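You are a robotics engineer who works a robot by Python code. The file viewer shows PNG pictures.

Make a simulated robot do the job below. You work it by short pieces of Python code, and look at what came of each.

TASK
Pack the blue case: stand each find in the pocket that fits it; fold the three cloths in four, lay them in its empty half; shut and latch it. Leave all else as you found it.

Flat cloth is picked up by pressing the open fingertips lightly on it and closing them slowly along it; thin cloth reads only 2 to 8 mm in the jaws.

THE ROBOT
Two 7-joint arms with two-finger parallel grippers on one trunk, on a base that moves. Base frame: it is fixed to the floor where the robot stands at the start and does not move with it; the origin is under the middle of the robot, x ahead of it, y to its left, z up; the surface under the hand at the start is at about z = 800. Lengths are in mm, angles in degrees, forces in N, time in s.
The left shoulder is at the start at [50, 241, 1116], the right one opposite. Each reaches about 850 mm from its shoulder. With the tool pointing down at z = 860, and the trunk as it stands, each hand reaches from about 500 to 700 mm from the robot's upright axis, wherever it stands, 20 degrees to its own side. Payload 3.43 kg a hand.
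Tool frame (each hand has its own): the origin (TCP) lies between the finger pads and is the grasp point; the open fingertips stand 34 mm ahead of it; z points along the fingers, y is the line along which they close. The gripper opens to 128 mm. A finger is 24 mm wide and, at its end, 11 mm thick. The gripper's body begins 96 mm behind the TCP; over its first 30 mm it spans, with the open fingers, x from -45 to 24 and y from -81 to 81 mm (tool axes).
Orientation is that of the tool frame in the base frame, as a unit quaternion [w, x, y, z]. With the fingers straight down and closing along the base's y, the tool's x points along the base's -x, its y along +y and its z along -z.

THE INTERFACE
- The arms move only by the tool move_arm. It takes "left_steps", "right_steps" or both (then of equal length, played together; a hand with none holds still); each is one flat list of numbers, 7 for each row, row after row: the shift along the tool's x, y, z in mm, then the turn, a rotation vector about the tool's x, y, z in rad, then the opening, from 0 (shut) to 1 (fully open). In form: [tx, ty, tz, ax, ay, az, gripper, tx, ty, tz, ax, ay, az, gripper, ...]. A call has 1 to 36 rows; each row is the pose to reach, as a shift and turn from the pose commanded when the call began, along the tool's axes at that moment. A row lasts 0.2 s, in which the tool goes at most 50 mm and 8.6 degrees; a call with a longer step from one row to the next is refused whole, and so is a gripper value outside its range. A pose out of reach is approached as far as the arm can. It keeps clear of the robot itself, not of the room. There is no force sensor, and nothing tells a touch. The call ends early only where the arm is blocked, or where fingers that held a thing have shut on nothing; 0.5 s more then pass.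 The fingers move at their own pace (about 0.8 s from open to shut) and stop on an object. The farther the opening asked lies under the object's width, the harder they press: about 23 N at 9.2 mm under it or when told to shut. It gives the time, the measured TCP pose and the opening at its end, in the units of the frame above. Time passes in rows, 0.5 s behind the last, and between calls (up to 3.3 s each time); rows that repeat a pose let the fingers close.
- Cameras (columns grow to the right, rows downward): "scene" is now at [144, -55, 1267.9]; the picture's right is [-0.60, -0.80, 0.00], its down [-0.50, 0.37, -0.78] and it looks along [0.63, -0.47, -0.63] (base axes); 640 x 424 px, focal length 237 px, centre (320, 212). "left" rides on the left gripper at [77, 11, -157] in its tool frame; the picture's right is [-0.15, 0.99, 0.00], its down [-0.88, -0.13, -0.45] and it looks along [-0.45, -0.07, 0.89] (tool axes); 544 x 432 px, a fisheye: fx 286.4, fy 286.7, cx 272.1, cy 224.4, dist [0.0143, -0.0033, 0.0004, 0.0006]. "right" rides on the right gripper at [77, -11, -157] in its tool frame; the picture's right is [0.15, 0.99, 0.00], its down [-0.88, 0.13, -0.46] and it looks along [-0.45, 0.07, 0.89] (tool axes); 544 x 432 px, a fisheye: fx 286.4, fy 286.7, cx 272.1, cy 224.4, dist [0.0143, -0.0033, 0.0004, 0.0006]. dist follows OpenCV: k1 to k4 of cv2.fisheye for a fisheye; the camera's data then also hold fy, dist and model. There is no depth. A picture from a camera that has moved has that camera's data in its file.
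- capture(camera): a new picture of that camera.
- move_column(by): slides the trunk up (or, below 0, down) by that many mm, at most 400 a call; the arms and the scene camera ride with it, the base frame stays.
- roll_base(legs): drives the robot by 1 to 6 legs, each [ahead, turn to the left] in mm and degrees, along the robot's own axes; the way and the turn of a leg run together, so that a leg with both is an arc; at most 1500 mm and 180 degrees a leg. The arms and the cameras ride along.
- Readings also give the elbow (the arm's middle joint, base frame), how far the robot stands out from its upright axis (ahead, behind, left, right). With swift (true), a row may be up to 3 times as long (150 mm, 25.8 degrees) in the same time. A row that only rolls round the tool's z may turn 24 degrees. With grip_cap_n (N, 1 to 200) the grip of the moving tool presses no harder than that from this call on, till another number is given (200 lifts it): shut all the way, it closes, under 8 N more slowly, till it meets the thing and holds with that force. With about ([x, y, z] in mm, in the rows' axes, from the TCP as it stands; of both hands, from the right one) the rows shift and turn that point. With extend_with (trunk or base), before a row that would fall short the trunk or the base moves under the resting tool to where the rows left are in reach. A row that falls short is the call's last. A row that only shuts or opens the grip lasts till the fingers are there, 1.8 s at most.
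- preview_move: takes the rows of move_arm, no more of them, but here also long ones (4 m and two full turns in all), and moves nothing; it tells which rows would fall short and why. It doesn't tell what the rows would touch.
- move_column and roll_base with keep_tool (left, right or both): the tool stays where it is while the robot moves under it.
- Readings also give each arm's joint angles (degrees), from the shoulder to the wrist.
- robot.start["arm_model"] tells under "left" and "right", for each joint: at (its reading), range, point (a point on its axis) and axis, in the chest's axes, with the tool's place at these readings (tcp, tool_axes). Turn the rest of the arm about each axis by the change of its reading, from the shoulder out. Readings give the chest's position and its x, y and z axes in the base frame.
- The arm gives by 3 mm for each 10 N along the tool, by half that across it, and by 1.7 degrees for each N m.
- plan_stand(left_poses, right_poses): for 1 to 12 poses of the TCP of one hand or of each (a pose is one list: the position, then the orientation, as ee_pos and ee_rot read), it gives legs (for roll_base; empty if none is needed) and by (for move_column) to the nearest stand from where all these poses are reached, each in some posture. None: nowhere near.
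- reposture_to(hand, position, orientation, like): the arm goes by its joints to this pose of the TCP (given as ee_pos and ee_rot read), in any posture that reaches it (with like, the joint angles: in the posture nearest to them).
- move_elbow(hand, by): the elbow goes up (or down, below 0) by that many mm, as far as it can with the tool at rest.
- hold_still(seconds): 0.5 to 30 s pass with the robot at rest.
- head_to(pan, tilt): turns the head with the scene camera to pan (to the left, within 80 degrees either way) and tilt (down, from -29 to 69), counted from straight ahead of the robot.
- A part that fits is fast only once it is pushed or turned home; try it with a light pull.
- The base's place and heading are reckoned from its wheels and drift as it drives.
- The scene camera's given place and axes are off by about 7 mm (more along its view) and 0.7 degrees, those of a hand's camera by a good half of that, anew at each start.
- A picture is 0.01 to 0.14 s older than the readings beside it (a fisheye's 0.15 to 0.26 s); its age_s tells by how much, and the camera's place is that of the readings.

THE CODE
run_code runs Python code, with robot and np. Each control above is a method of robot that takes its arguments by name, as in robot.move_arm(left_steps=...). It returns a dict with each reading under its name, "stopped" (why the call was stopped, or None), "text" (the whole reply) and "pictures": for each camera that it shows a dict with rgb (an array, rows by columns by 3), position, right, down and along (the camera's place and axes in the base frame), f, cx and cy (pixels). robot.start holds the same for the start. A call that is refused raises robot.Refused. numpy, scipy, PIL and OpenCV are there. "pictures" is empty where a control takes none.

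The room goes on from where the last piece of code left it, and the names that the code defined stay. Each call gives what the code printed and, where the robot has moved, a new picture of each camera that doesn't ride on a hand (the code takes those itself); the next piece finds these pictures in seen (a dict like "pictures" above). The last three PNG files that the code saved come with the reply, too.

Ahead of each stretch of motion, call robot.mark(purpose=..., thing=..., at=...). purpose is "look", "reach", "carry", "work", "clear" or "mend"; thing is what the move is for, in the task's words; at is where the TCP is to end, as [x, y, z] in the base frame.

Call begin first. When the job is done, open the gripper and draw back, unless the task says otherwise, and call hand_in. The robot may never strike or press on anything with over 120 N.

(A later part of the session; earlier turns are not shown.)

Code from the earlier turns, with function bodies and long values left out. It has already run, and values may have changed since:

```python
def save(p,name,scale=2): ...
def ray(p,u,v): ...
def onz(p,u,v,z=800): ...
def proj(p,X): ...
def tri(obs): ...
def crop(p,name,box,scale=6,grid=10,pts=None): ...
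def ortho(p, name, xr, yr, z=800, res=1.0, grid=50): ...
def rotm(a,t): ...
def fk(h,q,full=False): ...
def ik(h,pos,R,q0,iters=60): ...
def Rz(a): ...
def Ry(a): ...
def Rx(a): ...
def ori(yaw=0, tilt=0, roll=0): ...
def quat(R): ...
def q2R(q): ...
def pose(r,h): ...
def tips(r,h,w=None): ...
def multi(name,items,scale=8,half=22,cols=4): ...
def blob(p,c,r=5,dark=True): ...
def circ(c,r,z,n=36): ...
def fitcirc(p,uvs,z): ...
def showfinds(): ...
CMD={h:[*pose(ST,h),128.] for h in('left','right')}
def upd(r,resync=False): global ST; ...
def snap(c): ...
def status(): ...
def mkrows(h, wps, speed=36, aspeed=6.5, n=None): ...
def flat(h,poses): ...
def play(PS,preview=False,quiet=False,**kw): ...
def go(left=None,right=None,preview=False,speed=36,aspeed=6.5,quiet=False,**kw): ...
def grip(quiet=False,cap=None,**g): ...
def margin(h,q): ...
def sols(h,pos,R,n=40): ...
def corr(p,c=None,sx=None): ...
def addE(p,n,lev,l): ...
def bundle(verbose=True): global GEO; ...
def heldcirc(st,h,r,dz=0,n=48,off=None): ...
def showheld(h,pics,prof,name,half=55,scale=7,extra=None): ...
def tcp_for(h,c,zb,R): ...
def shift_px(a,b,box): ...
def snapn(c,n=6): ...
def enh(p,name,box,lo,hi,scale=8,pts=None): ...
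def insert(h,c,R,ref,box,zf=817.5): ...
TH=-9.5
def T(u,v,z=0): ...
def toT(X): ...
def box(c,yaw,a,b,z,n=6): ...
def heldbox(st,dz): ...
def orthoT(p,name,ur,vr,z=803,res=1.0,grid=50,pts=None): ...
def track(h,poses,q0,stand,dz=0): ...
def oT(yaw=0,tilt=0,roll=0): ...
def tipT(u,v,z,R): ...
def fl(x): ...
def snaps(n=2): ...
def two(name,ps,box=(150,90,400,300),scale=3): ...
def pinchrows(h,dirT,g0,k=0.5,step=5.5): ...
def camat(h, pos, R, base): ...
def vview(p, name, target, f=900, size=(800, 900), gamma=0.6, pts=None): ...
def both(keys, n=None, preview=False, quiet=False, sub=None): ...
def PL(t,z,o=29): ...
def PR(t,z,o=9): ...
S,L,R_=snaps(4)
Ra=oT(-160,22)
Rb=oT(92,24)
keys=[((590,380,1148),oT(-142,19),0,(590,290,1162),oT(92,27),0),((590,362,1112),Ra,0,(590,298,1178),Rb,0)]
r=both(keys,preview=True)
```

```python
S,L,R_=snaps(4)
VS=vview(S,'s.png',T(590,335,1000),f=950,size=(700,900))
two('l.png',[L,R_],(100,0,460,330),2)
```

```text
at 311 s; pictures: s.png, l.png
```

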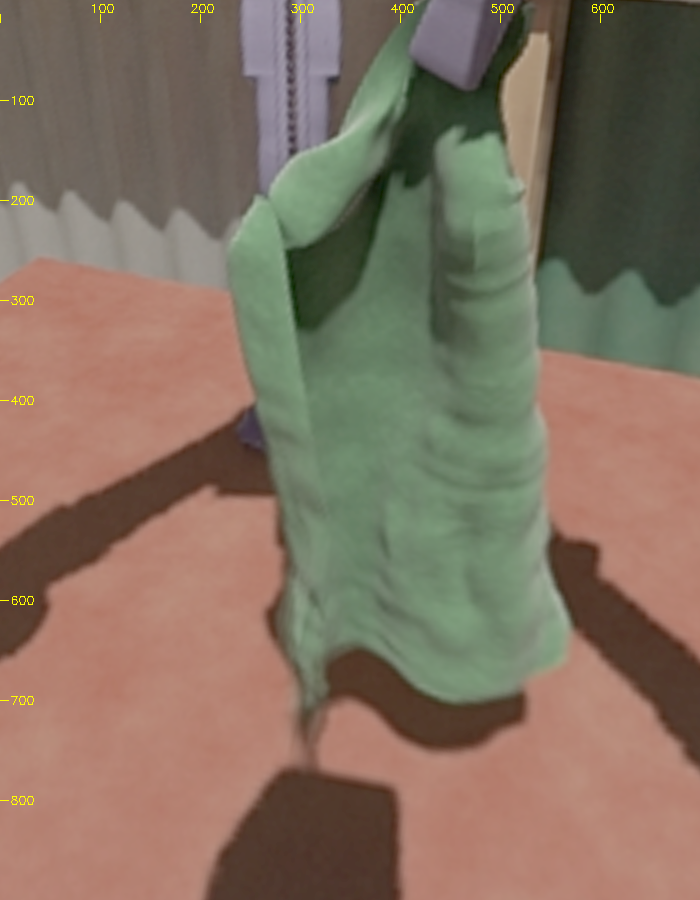

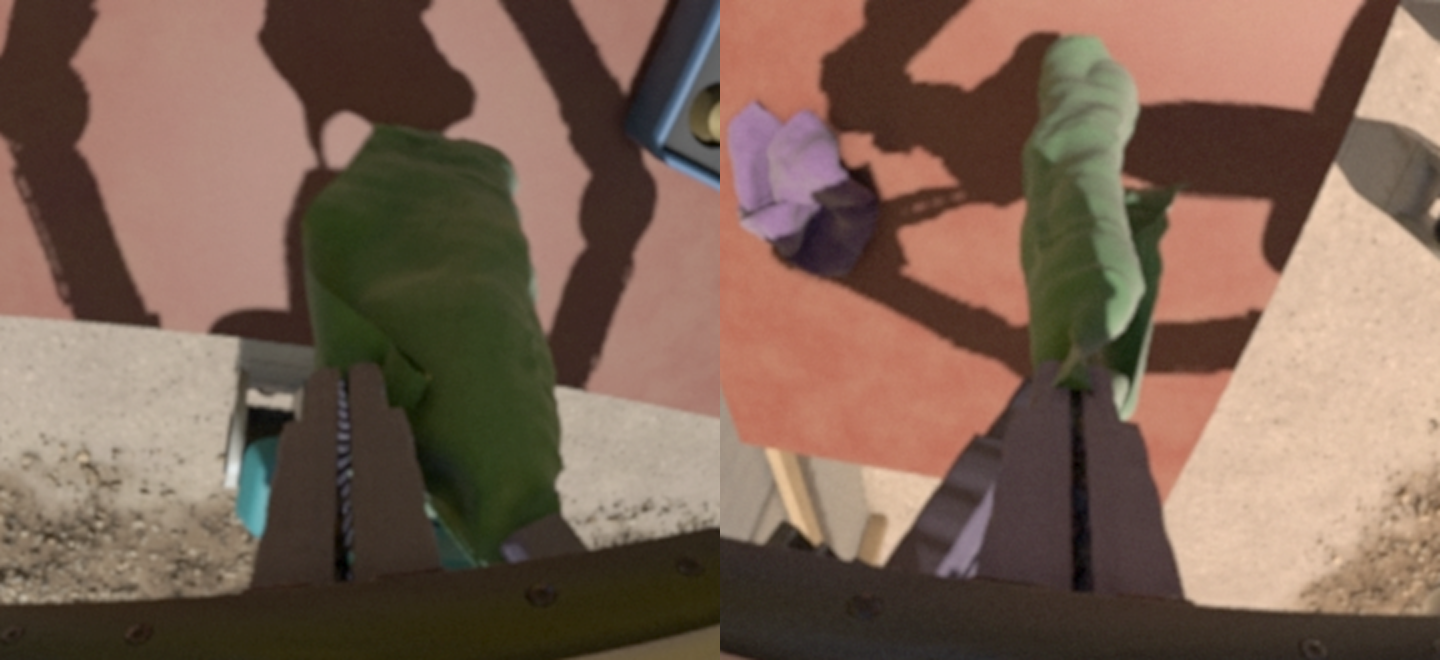

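```python
Rdown_=ori(0,0,0)
def oL(yaw,a=0,b=0):
    # hand turned by yaw about its own axis; fingers lean a forward (+u) and b to the left (+v)
    return Rz(TH)@Ry(-a)@Rx(b)@Rz(yaw)@Rdown_
P=[(545,1138,8),(478,1126,15),(484,1094,18),(522,1050,22),(580,1000,25),(640,957,25),(700,950,25)]
keys=[((u,364,z-(18 if i==0 else 0)),oL(-145 if i==0 else -138,a-(8 if i==0 else 0),-22),0,(u,288 if i==0 else 284,z+(18 if i==0 else 4)),oL(92,a,32),0) for i,(u,z,a) in enumerate(P)]
r=both(keys,preview=True,sub=26)
for h,R in(('left',keys[1][1]),('right',keys[1][4])): print(h,toT(tipT(*keys[1][0 if h=='left' else 3],R)-236*R[:,2]).round(0))
```

```text
gap [91, 89, 87, 85, 82, 81, 80, 80, 80, 80, 80, 80, 80, 80, 80, 80, 80, 80, 80]
19 rows; every row is in reach
left [ 413.  465. 1368.]
right [ 419.  141. 1351.]
at 311 s; pictures: scene
```

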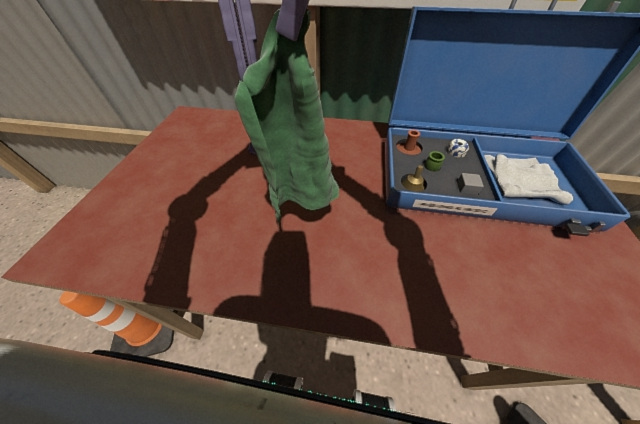

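```python
status()
robot.mark(purpose='work',thing='green cloth',at=fl(tipT(700,284,954,keys[-1][4])))
both(keys,sub=26)
S,L,R_=snaps(4)
orthoT(S,'s.png',(420,780),(160,500),804,0.45,grid=20)
two('l.png',[L,R_],(60,0,500,330),1.8)
```

```text
left [ 654.2  258.5 1147.2] err [ 0.02 -3.48  3.68] ang 0.8 w 2.2 q [127.9, 17.9, -120.5, 49.2, 146.1, -115.7, -126.9] elb [498.0, 437.0, 1293.0]
right [ 627.3  185.2 1203.9] err [-1.99  2.38 -5.16] ang 0.6 w 2.2 q [120.3, -2.7, -77.5, 46.8, 120.5, -98.2, -32.2] elb [419.0, -84.0, 1276.0]
t 308.5 base [148.5, 176.6, -11.1] chest [149.6, 179.1, 1116.0] stopped None
left [739.4 256.7 977.4] err [-0.04 -1.54 -1.17] ang 0.3 w 2.0 q [119.0, 49.7, -118.2, 99.4, 105.9, -49.5, -97.0] elb [475.0, 591.0, 1211.0]
right [721.5 148.5 980.2] err [-0.78 -0.31  0.07] ang 0.2 w 2.2 q [97.7, 17.7, -92.4, 84.5, 89.6, -51.3, -31.5] elb [432.0, -198.0, 1155.0]
t 315.5 base [148.4, 176.6, -11.1] chest [149.5, 179.2, 1115.9] stopped None
at 316 s; pictures: scene, s.png, l.png
```

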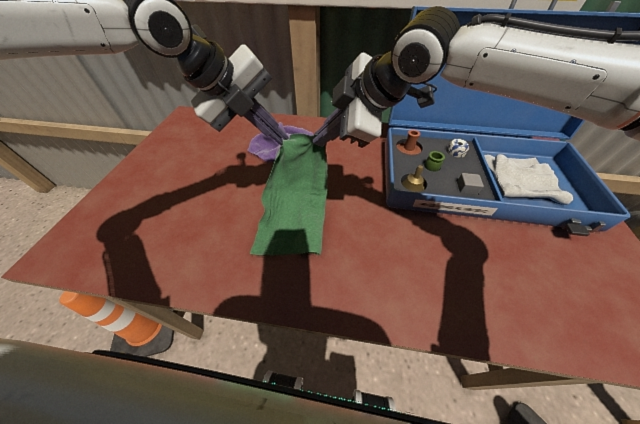

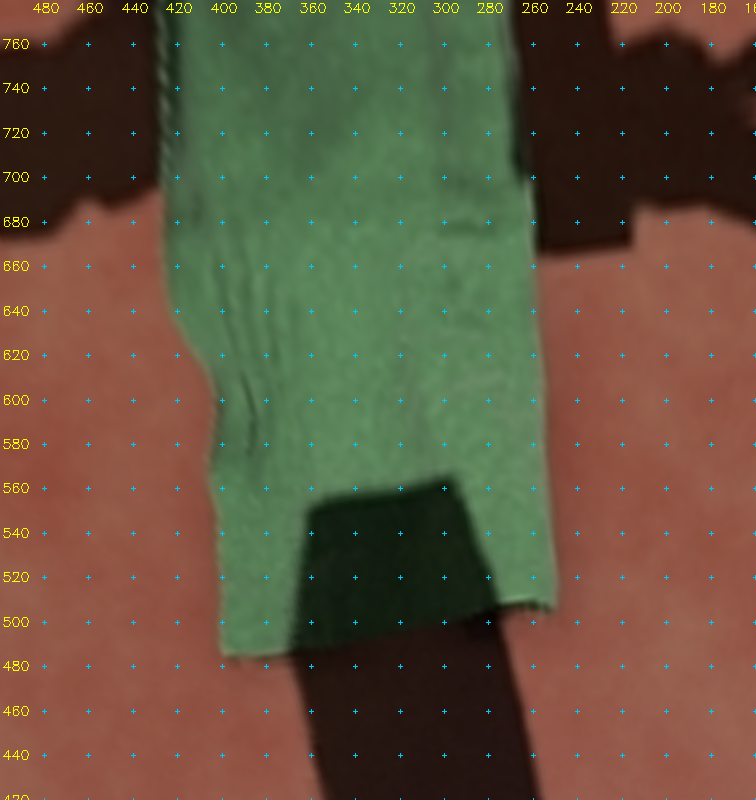

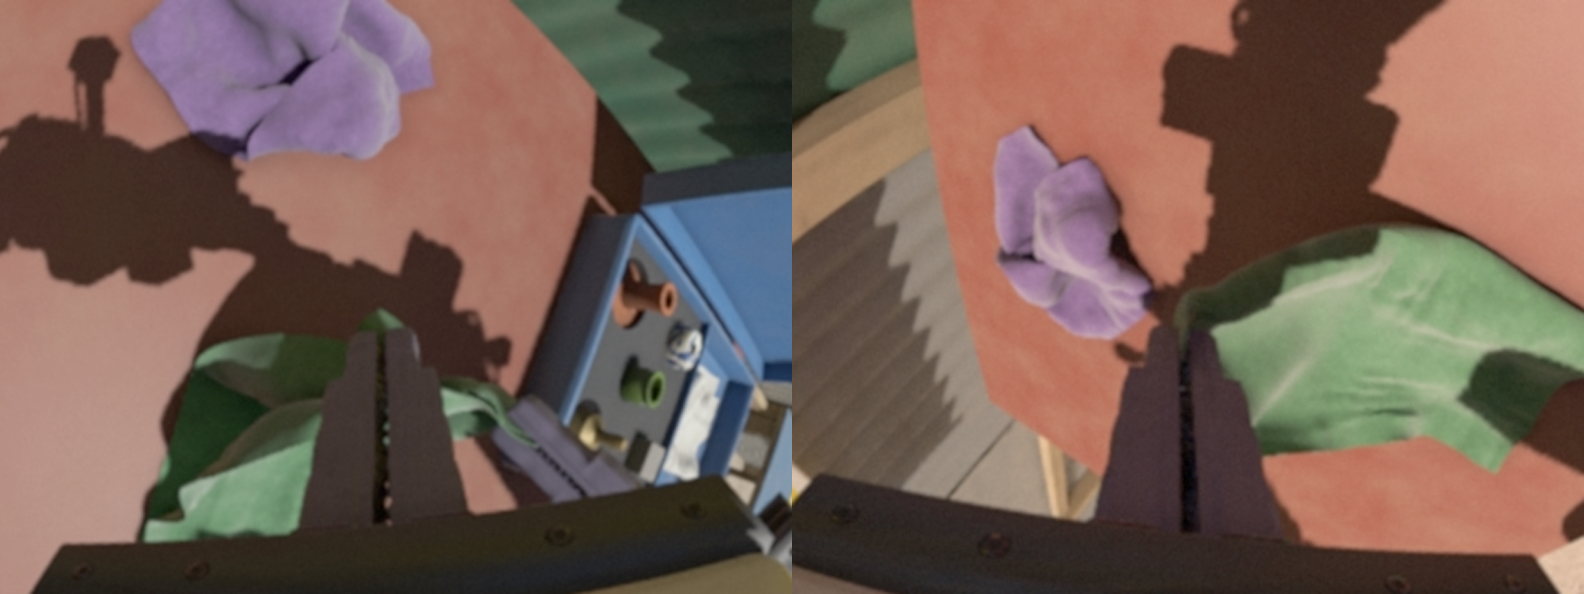

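```python
S,L,R_=snaps(8)
crop(L,'l.png',(120,150,380,310),4,20)
VS=vview(S,'s.png',T(660,330,890),f=1900,size=(800,900),gamma=0.8)
crop(R_,'r.png',(240,90,544,310),3,20)
```

```text
at 316 s; pictures: l.png, s.png, r.png
```

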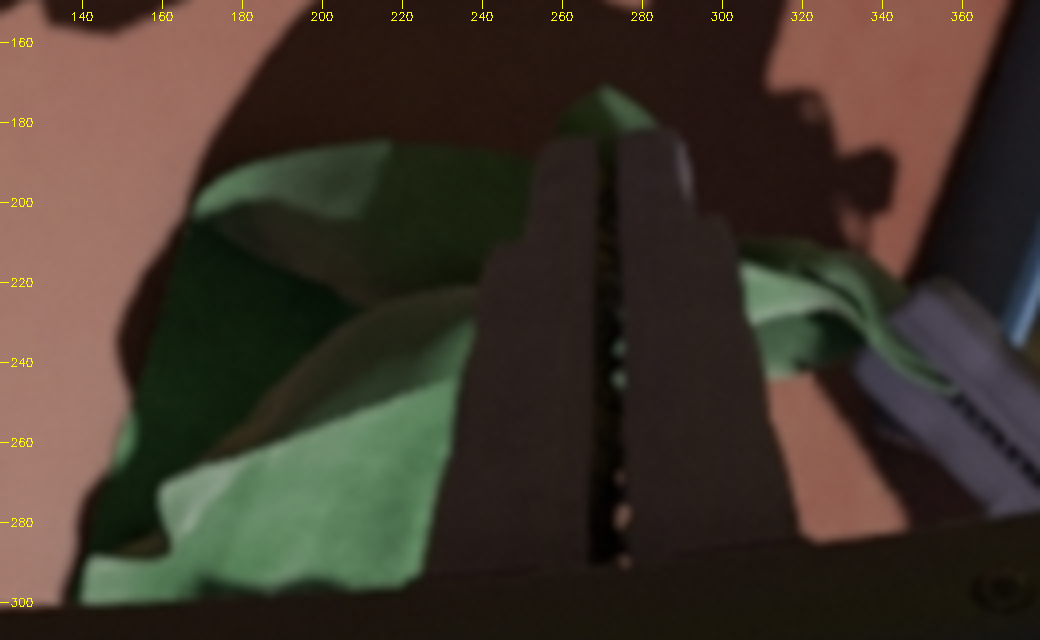

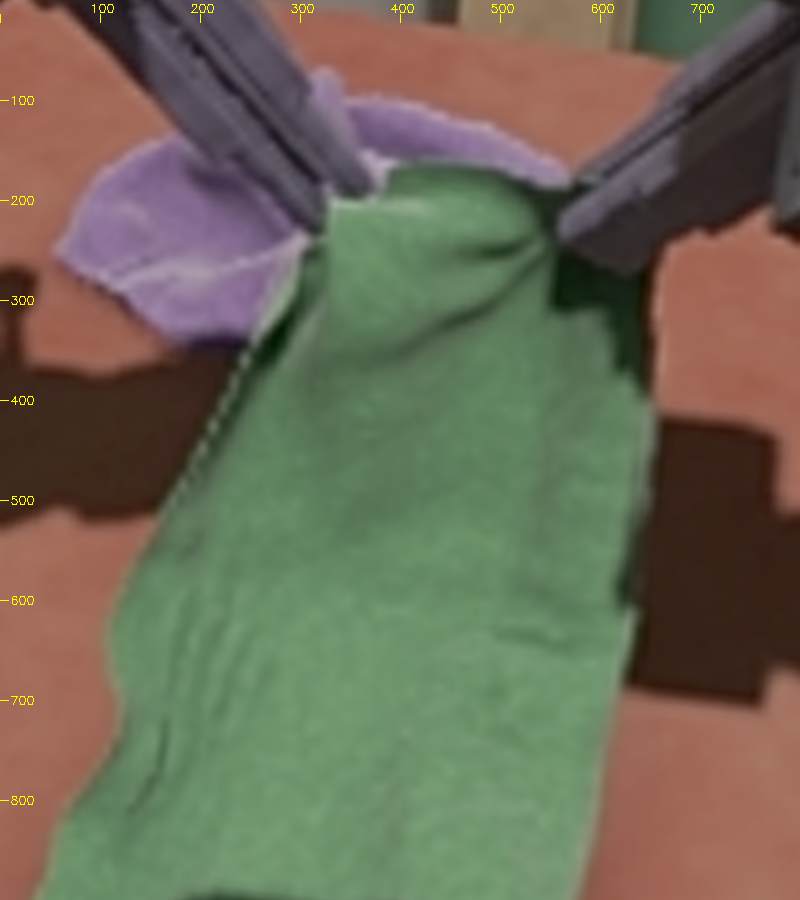

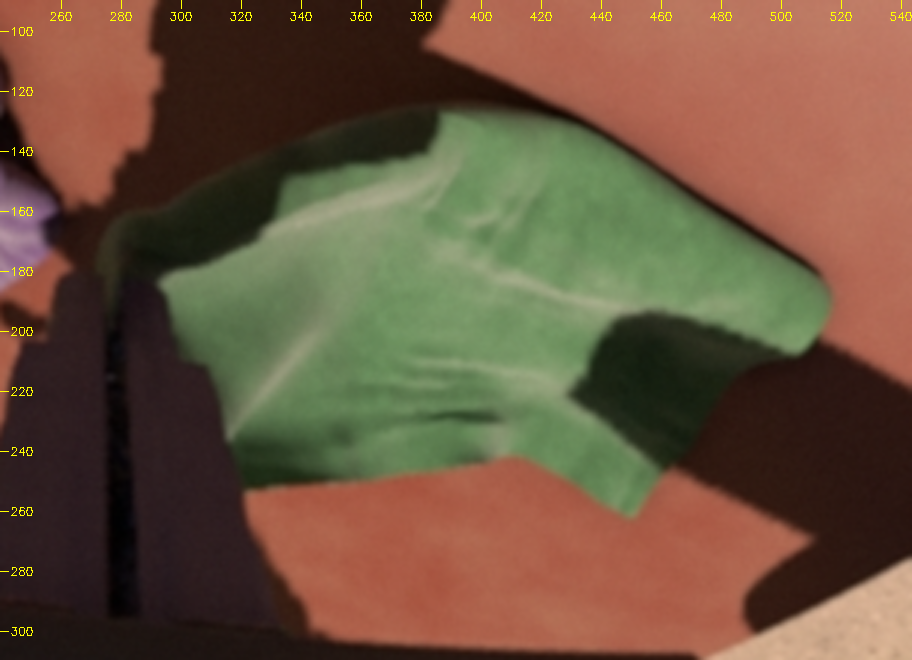

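```python
P=[(690,694,905,15),(648,660,866,0),(588,605,843,-14),(522,542,826,-22)]
keys=[((ul,362-2*i,z),oL(-135,a*1.2,-22),0,(ur,283-2.5*i,z+2),oL(94,a,30),0) for i,(ul,ur,z,a) in enumerate(P)]
r=both(keys,preview=True,sub=22)
if 'every row' in r['text']:
    both(keys,sub=22)
    S,L,R_=snaps(4)
    VS=vview(S,'s.png',T(570,330,815),f=2000,size=(900,800),gamma=0.8)
    two('l.png',[L,R_],(60,0,500,330),1.8)
```

```text
gap [79, 79, 79, 79, 80, 80, 81, 81, 81, 82, 82, 82]
12 rows; every row is in reach
left [589.4 275.1 853.8] err [-0.12 -0.11 -0.44] ang 0.2 w 2.0 q [102.3, 42.9, -120.5, 88.9, 135.1, -74.7, -97.9] elb [513.0, 556.0, 1157.0]
right [587.1 163.3 855.4] err [-1.01 -0.38  0.1 ] ang 0.5 w 2.2 q [82.0, 15.1, -91.1, 76.5, 117.3, -69.7, -35.5] elb [437.0, -185.0, 1073.0]
t 318.5 base [148.4, 176.6, -11.1] chest [149.6, 179.2, 1116.1] stopped None
at 319 s; pictures: scene, s.png, l.png
```

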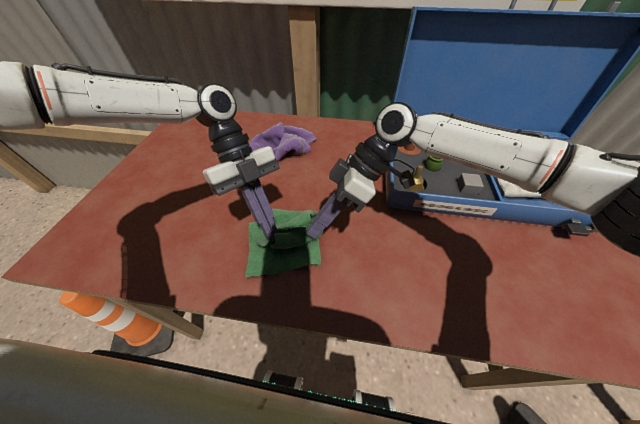

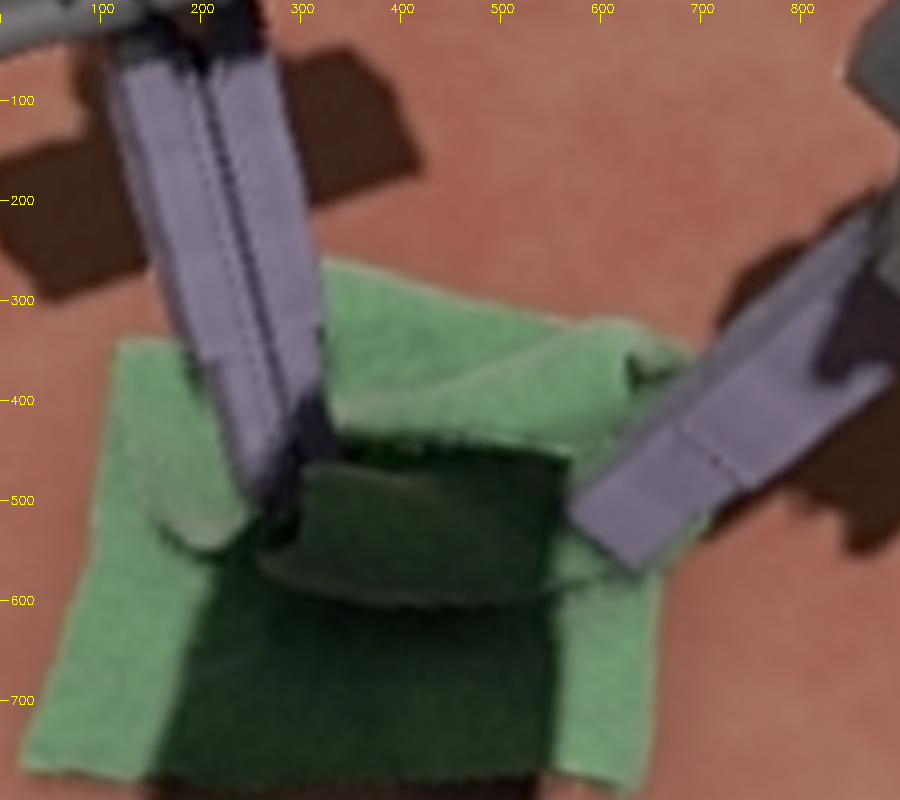

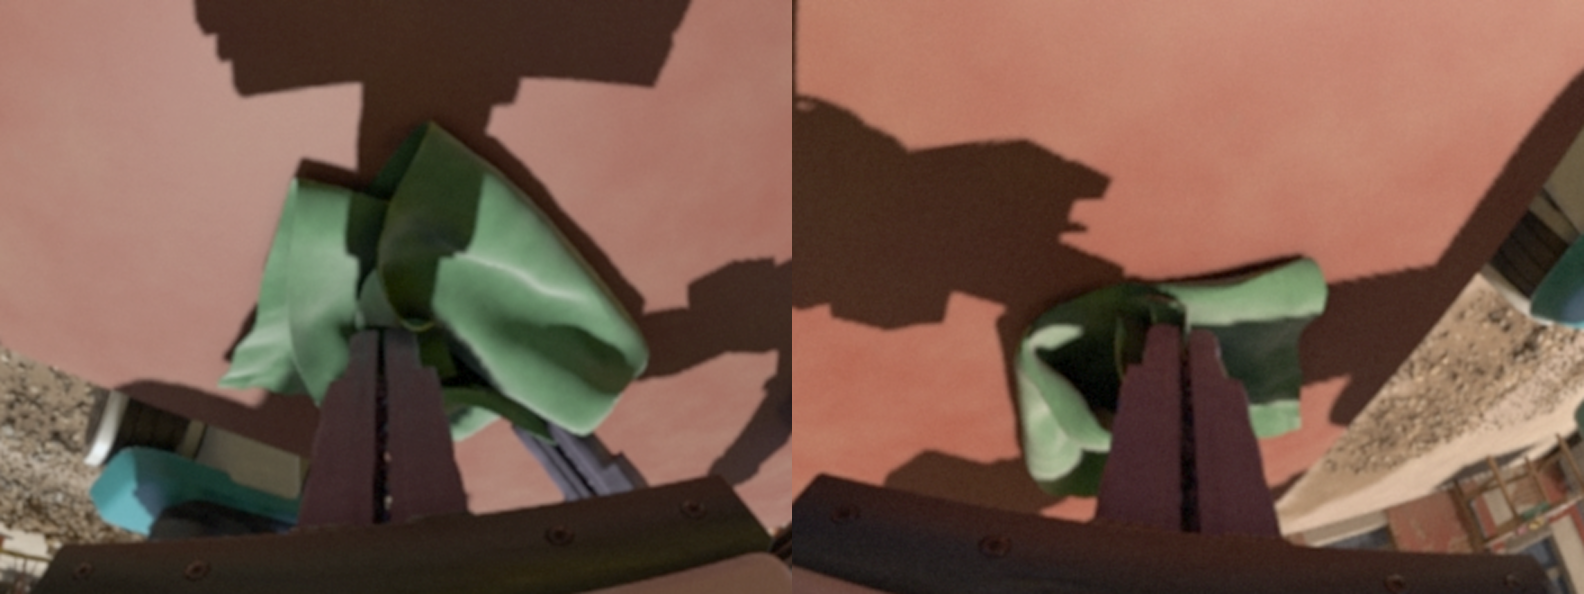

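```python
orthoT(S,'s.png',(400,700),(200,460),806,0.35,grid=20)
orthoT(L,'l.png',(400,700),(200,460),812,0.35,grid=20)
orthoT(R_,'r.png',(400,700),(200,460),812,0.35,grid=20)
```

```text
at 319 s; pictures: s.png, l.png, r.png
```

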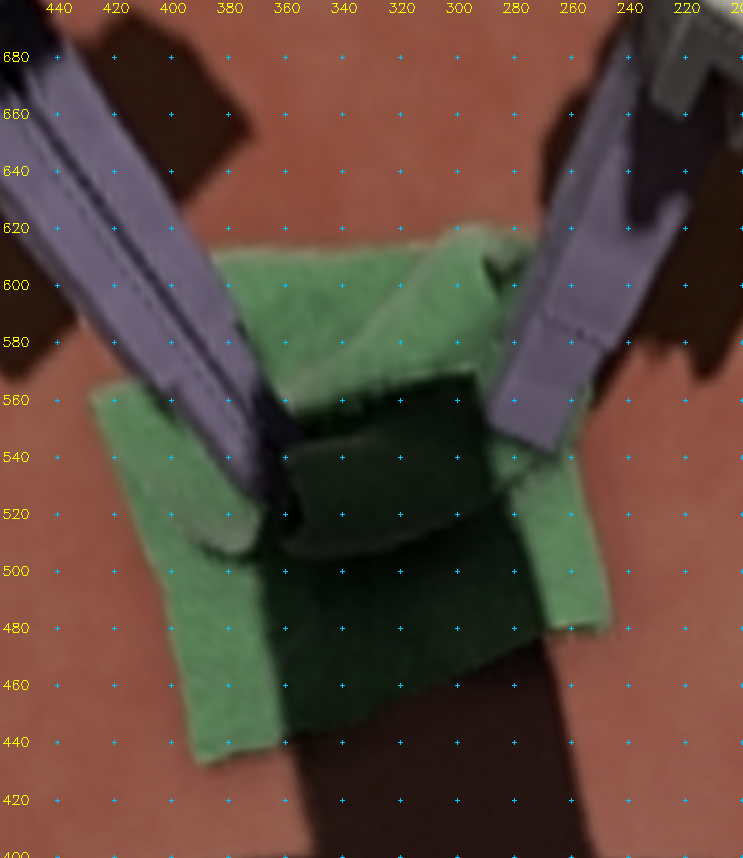

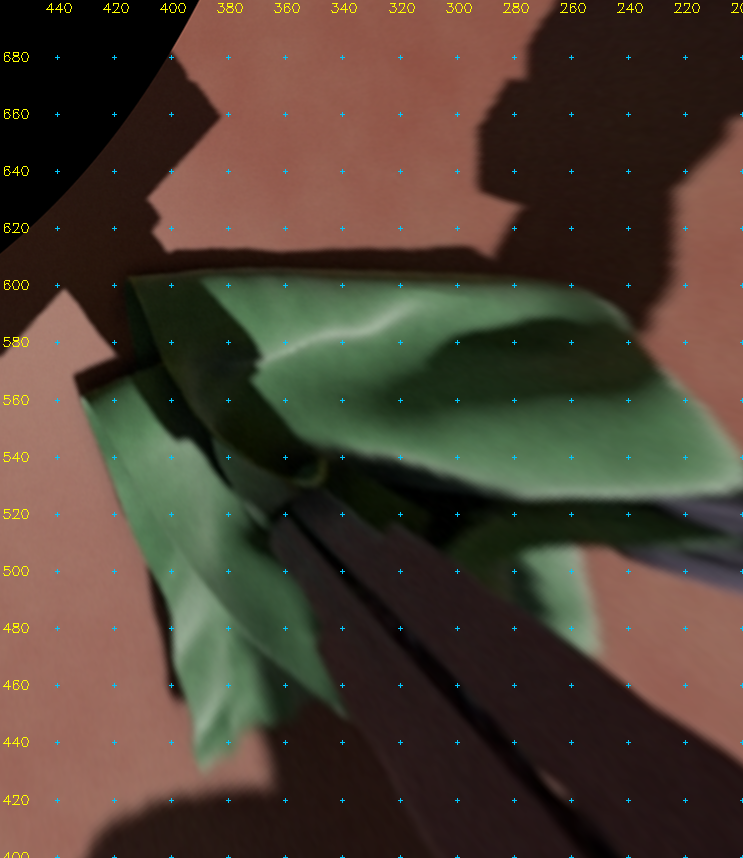

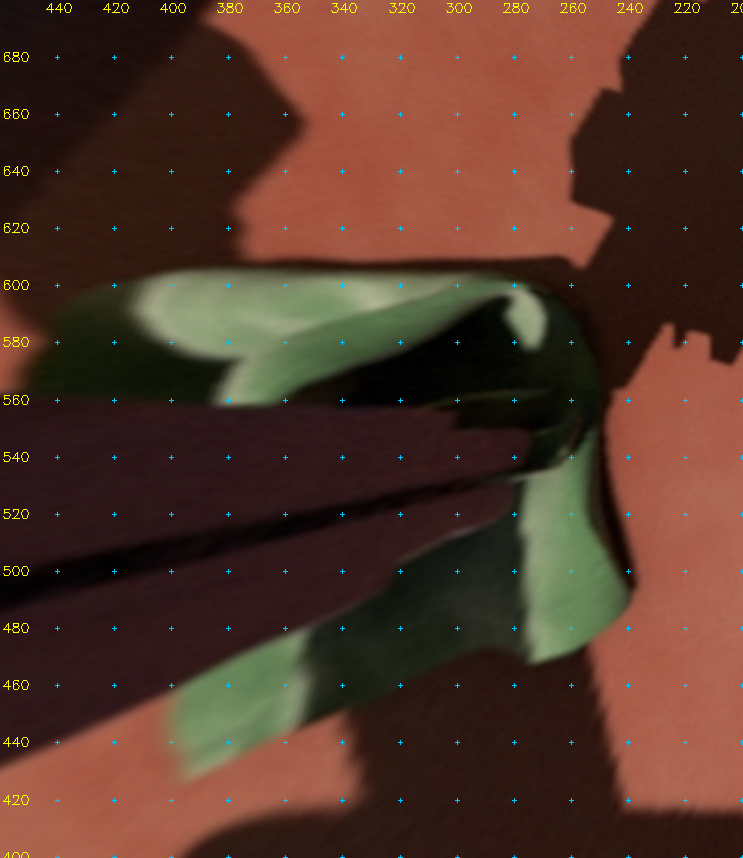

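```python
P=[(545,560,880,-12),(610,615,935,8),(680,675,950,22),(722,706,950,26)]
keys=[((ul,358+1.5*i,z),oL(-136,a,-22),0,(ur,278+1.5*i,z+2),oL(93,a,31),0) for i,(ul,ur,z,a) in enumerate(P)]
r=both(keys,preview=True,sub=24)
if 'every row' in r['text']:
    robot.mark(purpose='mend',thing='green cloth',at=fl(tipT(*keys[-1][3],keys[-1][4])))
    both(keys,sub=24)
    S,L,R_=snaps(4)
    orthoT(S,'s.png',(420,780),(160,500),804,0.45,grid=20)
    two('l.png',[L,R_],(60,0,544,330),1.7)
```

```text
gap [82, 81, 81, 80, 80, 80, 80, 80, 80, 80, 81]
11 rows; every row is in reach
left [761.3 252.5 977. ] err [ 0.9  -0.71 -1.33] ang 0.3 w 2.0 q [117.2, 47.2, -117.7, 94.4, 107.5, -48.5, -98.2] elb [485.0, 579.0, 1210.0]
right [726.3 147.3 978.9] err [-1.15  0.36  0.71] ang 0.1 w 2.2 q [97.3, 17.1, -92.1, 83.8, 87.8, -52.2, -32.1] elb [434.0, -195.0, 1154.0]
t 321.2 base [148.4, 176.6, -11.1] chest [149.6, 179.2, 1116.4] stopped None
at 321 s; pictures: scene, s.png, l.png
```

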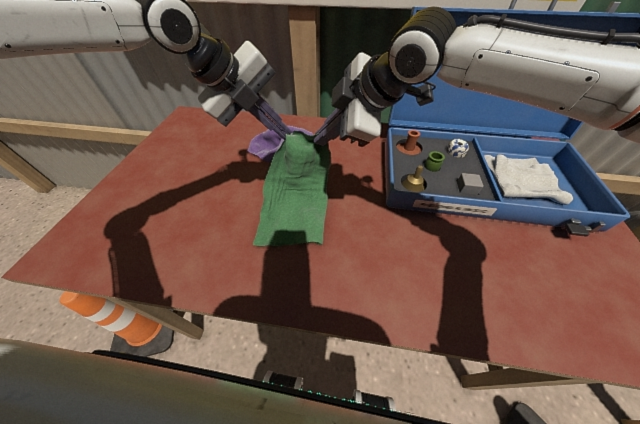

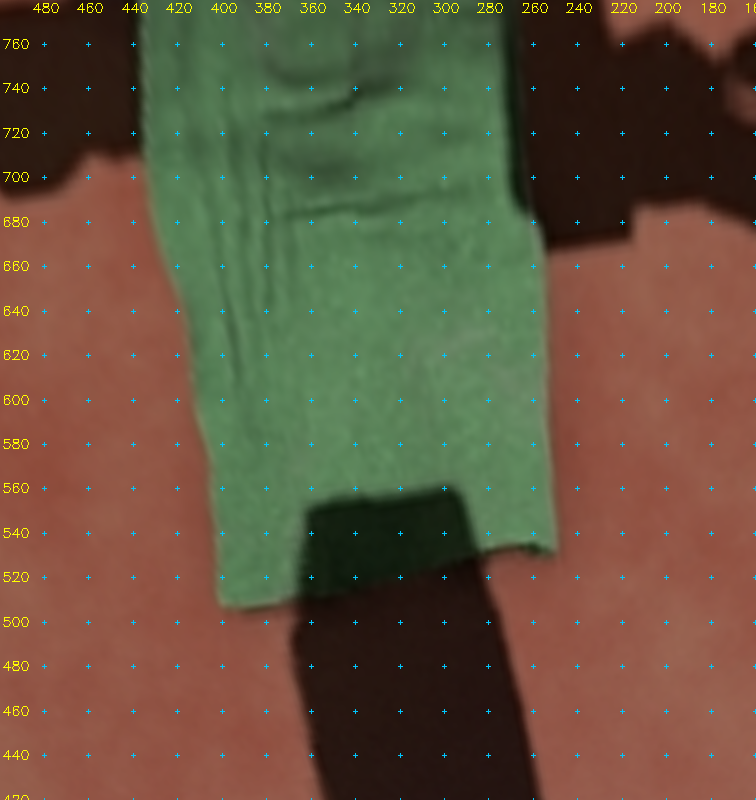

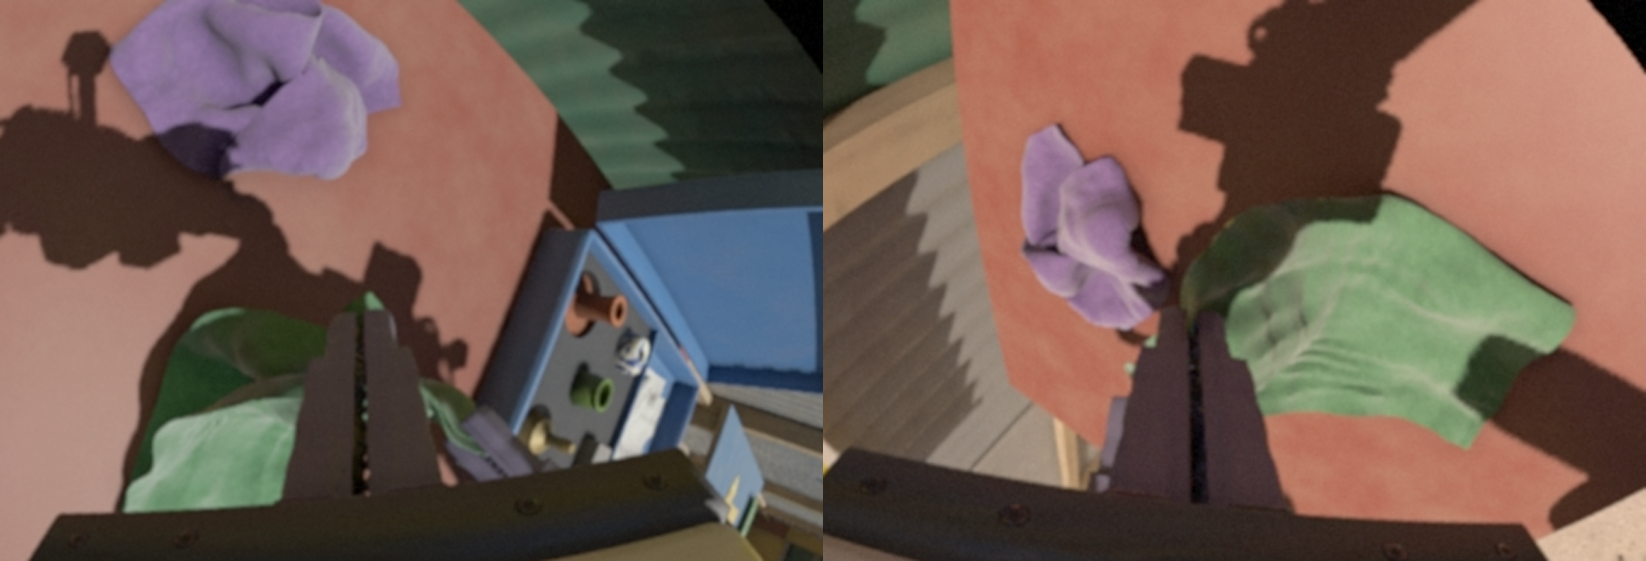

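```python
P=[(662,943,670,953,10),(604,921,611,935,-6),(566,883,570,892,-16),(548,850,555,854,-22),(540,828,551,829,-24)]
keys=[((ul,362-1.2*i,zl),oL(-136,a*1.2,-22),0,(ur,281-1.5*i,zr),oL(95,a,30),0) for i,(ul,zl,ur,zr,a) in enumerate(P)]
r=both(keys,preview=True,sub=20)
if 'every row' in r['text']:
    robot.mark(purpose='work',thing='green cloth',at=fl(tipT(*keys[-1][3],keys[-1][4])))
    both(keys,sub=20)
    S,L,R_=snaps(4)
    orthoT(S,'s.png',(420,720),(200,460),806,0.35,grid=20)
    two('l.png',[L,R_],(60,0,544,330),1.7)
```

```text
gap [80, 80, 81, 82, 82, 82, 82, 82, 82, 82, 82, 82, 82]
13 rows; every row is in reach
left [608.  272.7 854.9] err [-0.63 -0.53 -0.72] ang 0.4 w 2.0 q [100.4, 39.3, -119.5, 80.9, 137.5, -79.3, -101.5] elb [523.0, 539.0, 1151.0]
right [597.2 161.6 855.9] err [-0.64  0.06  0.  ] ang 0.1 w 2.2 q [81.5, 12.9, -90.2, 70.7, 119.2, -73.2, -38.9] elb [441.0, -174.0, 1070.0]
t 324.5 base [148.4, 176.6, -11.1] chest [149.5, 179.1, 1115.2] stopped None
at 325 s; pictures: scene, s.png, l.png
```

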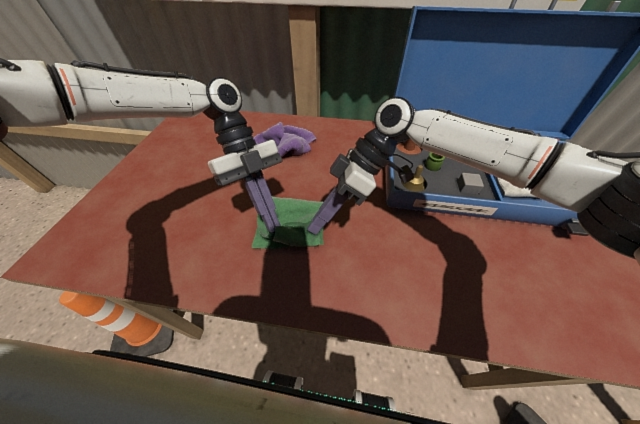

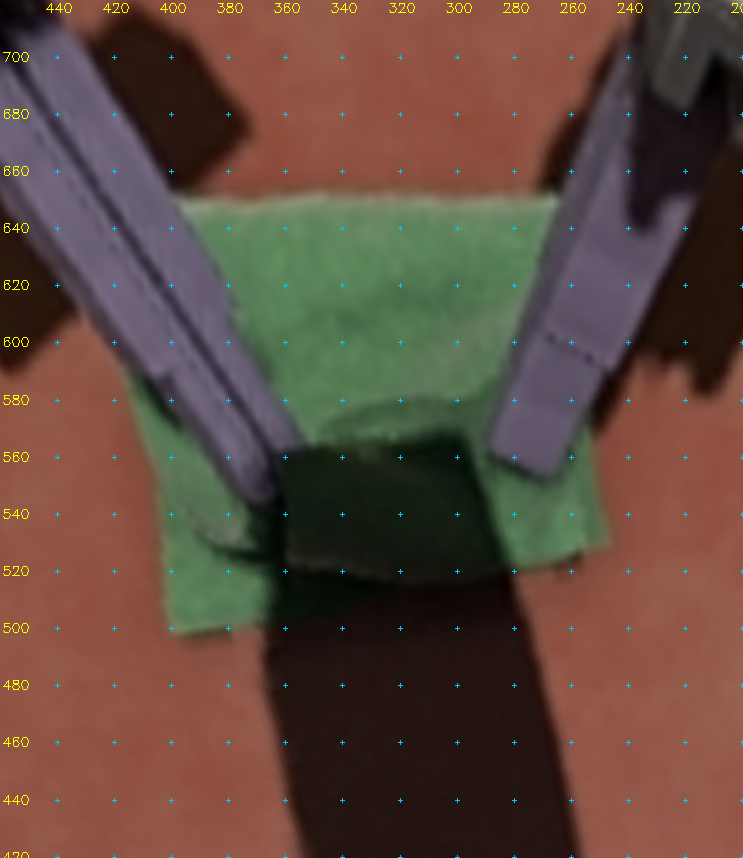

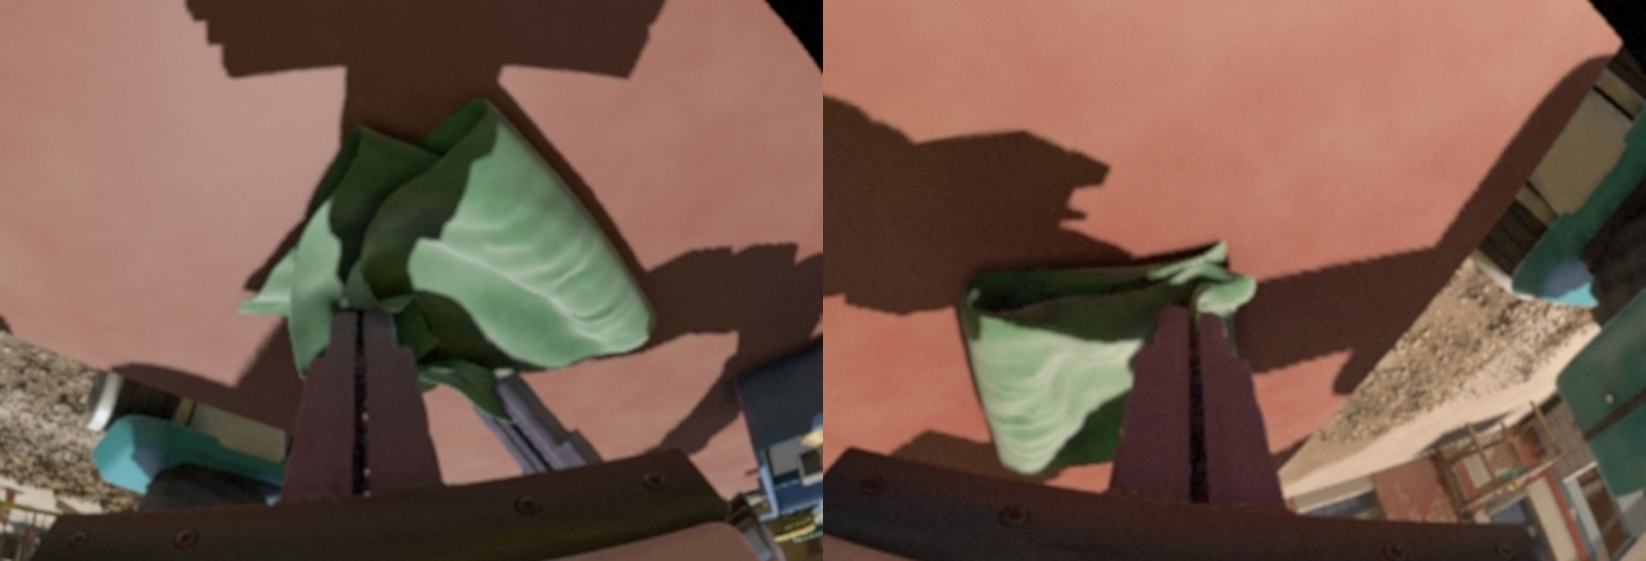

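```python
P=[(560,890,572,897,-5),(635,945,650,955,15),(722,925,740,935,26),(765,880,790,882,32)]
keys=[((ul,359+1.5*i,zl),oL(-136,a,-22),0,(ur,277+1.2*i,zr),oL(94,a,30),0) for i,(ul,zl,ur,zr,a) in enumerate(P)]
r=both(keys,preview=True,sub=24)
if 'every row' in r['text']:
    robot.mark(purpose='mend',thing='green cloth',at=fl(tipT(*keys[-1][3],keys[-1][4])))
    both(keys,sub=24)
    S,L,R_=snaps(4)
    orthoT(S,'s.png',(440,840),(160,500),804,0.45,grid=20)
    orthoT(R_,'r.png',(440,840),(160,500),804,0.45,grid=20)
    two('l.png',[L,R_],(60,0,544,330),1.7)
```

```text
gap [82, 82, 83, 83, 83, 83, 83, 84, 84, 84, 84, 85, 85, 85, 86]
15 rows; every row is in reach
left [800.4 245.6 905.8] err [ 0.27 -1.97 -0.93] ang 0.2 w 2.0 q [106.9, 44.5, -119.5, 89.9, 97.4, -35.0, -97.5] elb [506.0, 564.0, 1176.0]
right [806.2 133.6 907.5] err [-1.08  1.43  0.53] ang 0.4 w 2.2 q [87.5, 9.7, -93.2, 64.1, 84.2, -43.0, -47.4] elb [450.0, -158.0, 1103.0]
t 328.1 base [148.4, 176.6, -11.1] chest [149.5, 179.1, 1117.2] stopped None
at 328 s; pictures: scene, s.png, r.png, l.png
```

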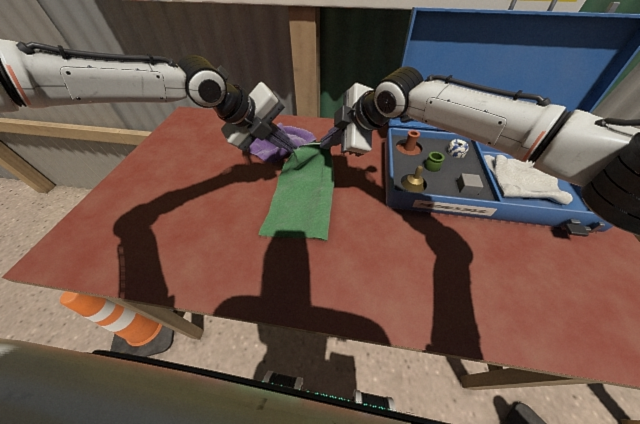

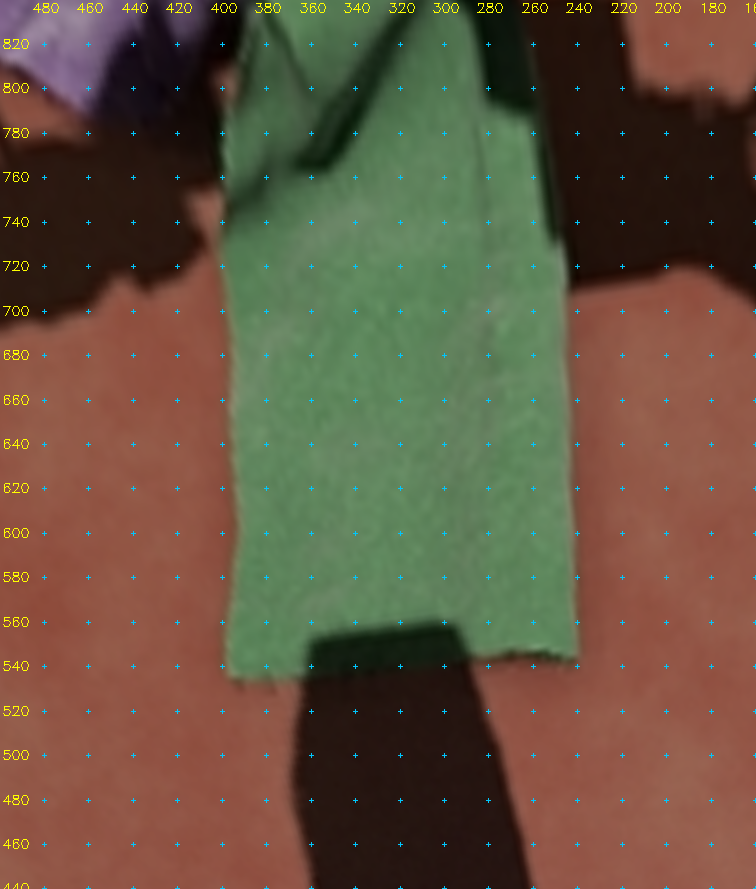

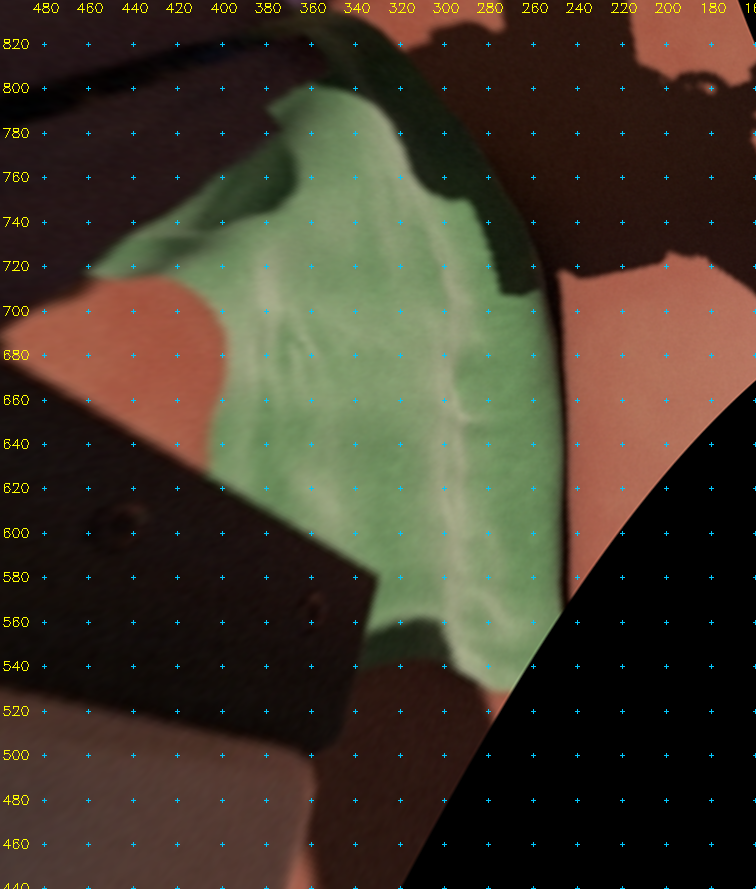

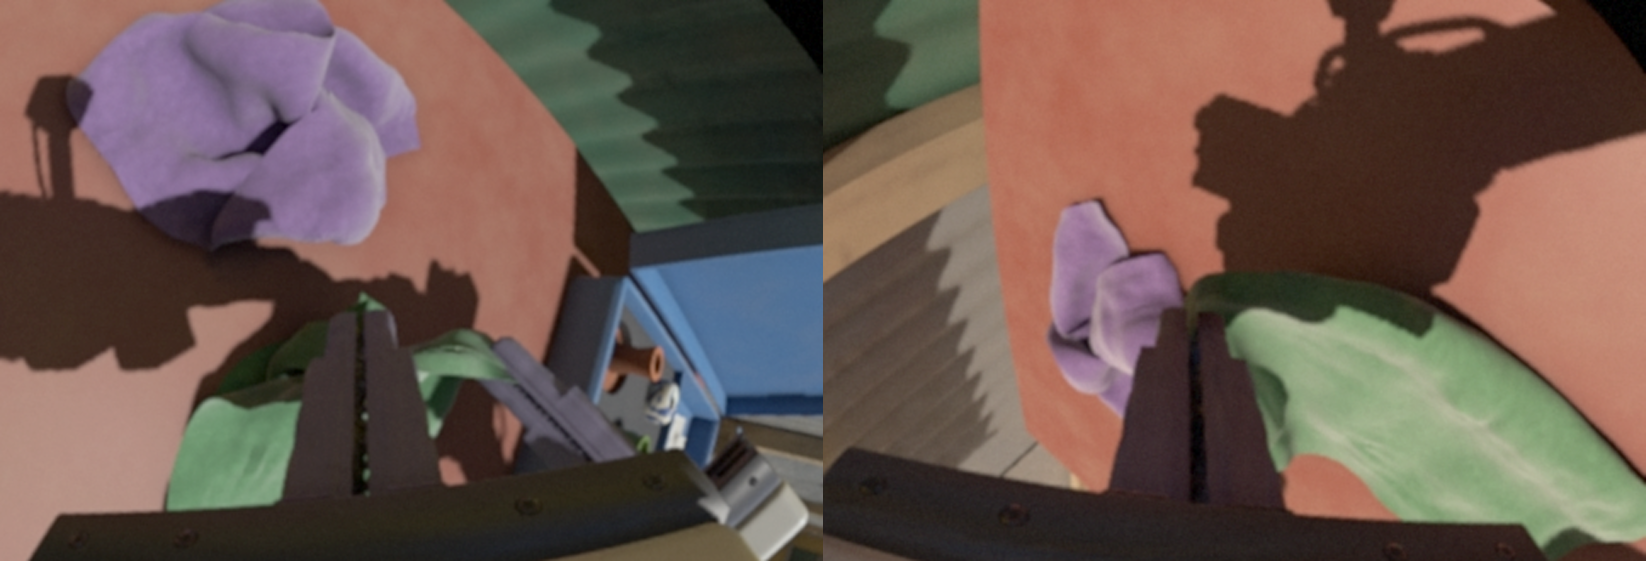

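```python
P=[(735,908,750,909,30),(690,925,700,926,28),(638,916,645,919,28),(598,880,605,882,30),(580,848,590,850,32),(573,828,584,829,34)]
keys=[((ul,362-0.5*i,zl),oL(-136,a-4,-22),0,(ur,280-0.5*i,zr),oL(93,a,30),0) for i,(ul,zl,ur,zr,a) in enumerate(P)]
r=both(keys,preview=True,sub=18)
if 'every row' in r['text']:
    robot.mark(purpose='work',thing='green cloth',at=fl(tipT(*keys[-1][3],keys[-1][4])))
    both(keys,sub=18)
    S,L,R_=snaps(4)
    orthoT(S,'s.png',(480,760),(200,460),806,0.35,grid=20)
    two('l.png',[L,R_],(60,0,544,330),1.7)
```

```text
gap [85, 83, 83, 82, 82, 82, 82, 82, 82, 82, 82, 82, 82, 82, 82]
15 rows; every row is in reach
left [611.6 274.8 853.9] err [ 0.57 -0.36 -1.4 ] ang 0.4 w 2.0 q [104.5, 65.8, -122.9, 132.1, 55.6, -41.7, -59.7] elb [435.0, 651.0, 1142.0]
right [601.9 163.3 852.9] err [-0.85  0.04 -0.51] ang 0.2 w 2.2 q [85.5, 22.9, -104.1, 116.3, 38.3, -52.3, 9.4] elb [420.0, -224.0, 1089.0]
t 331.6 base [148.4, 176.6, -11.1] chest [149.7, 179.1, 1117.0] stopped None
at 332 s; pictures: scene, s.png, l.png
```

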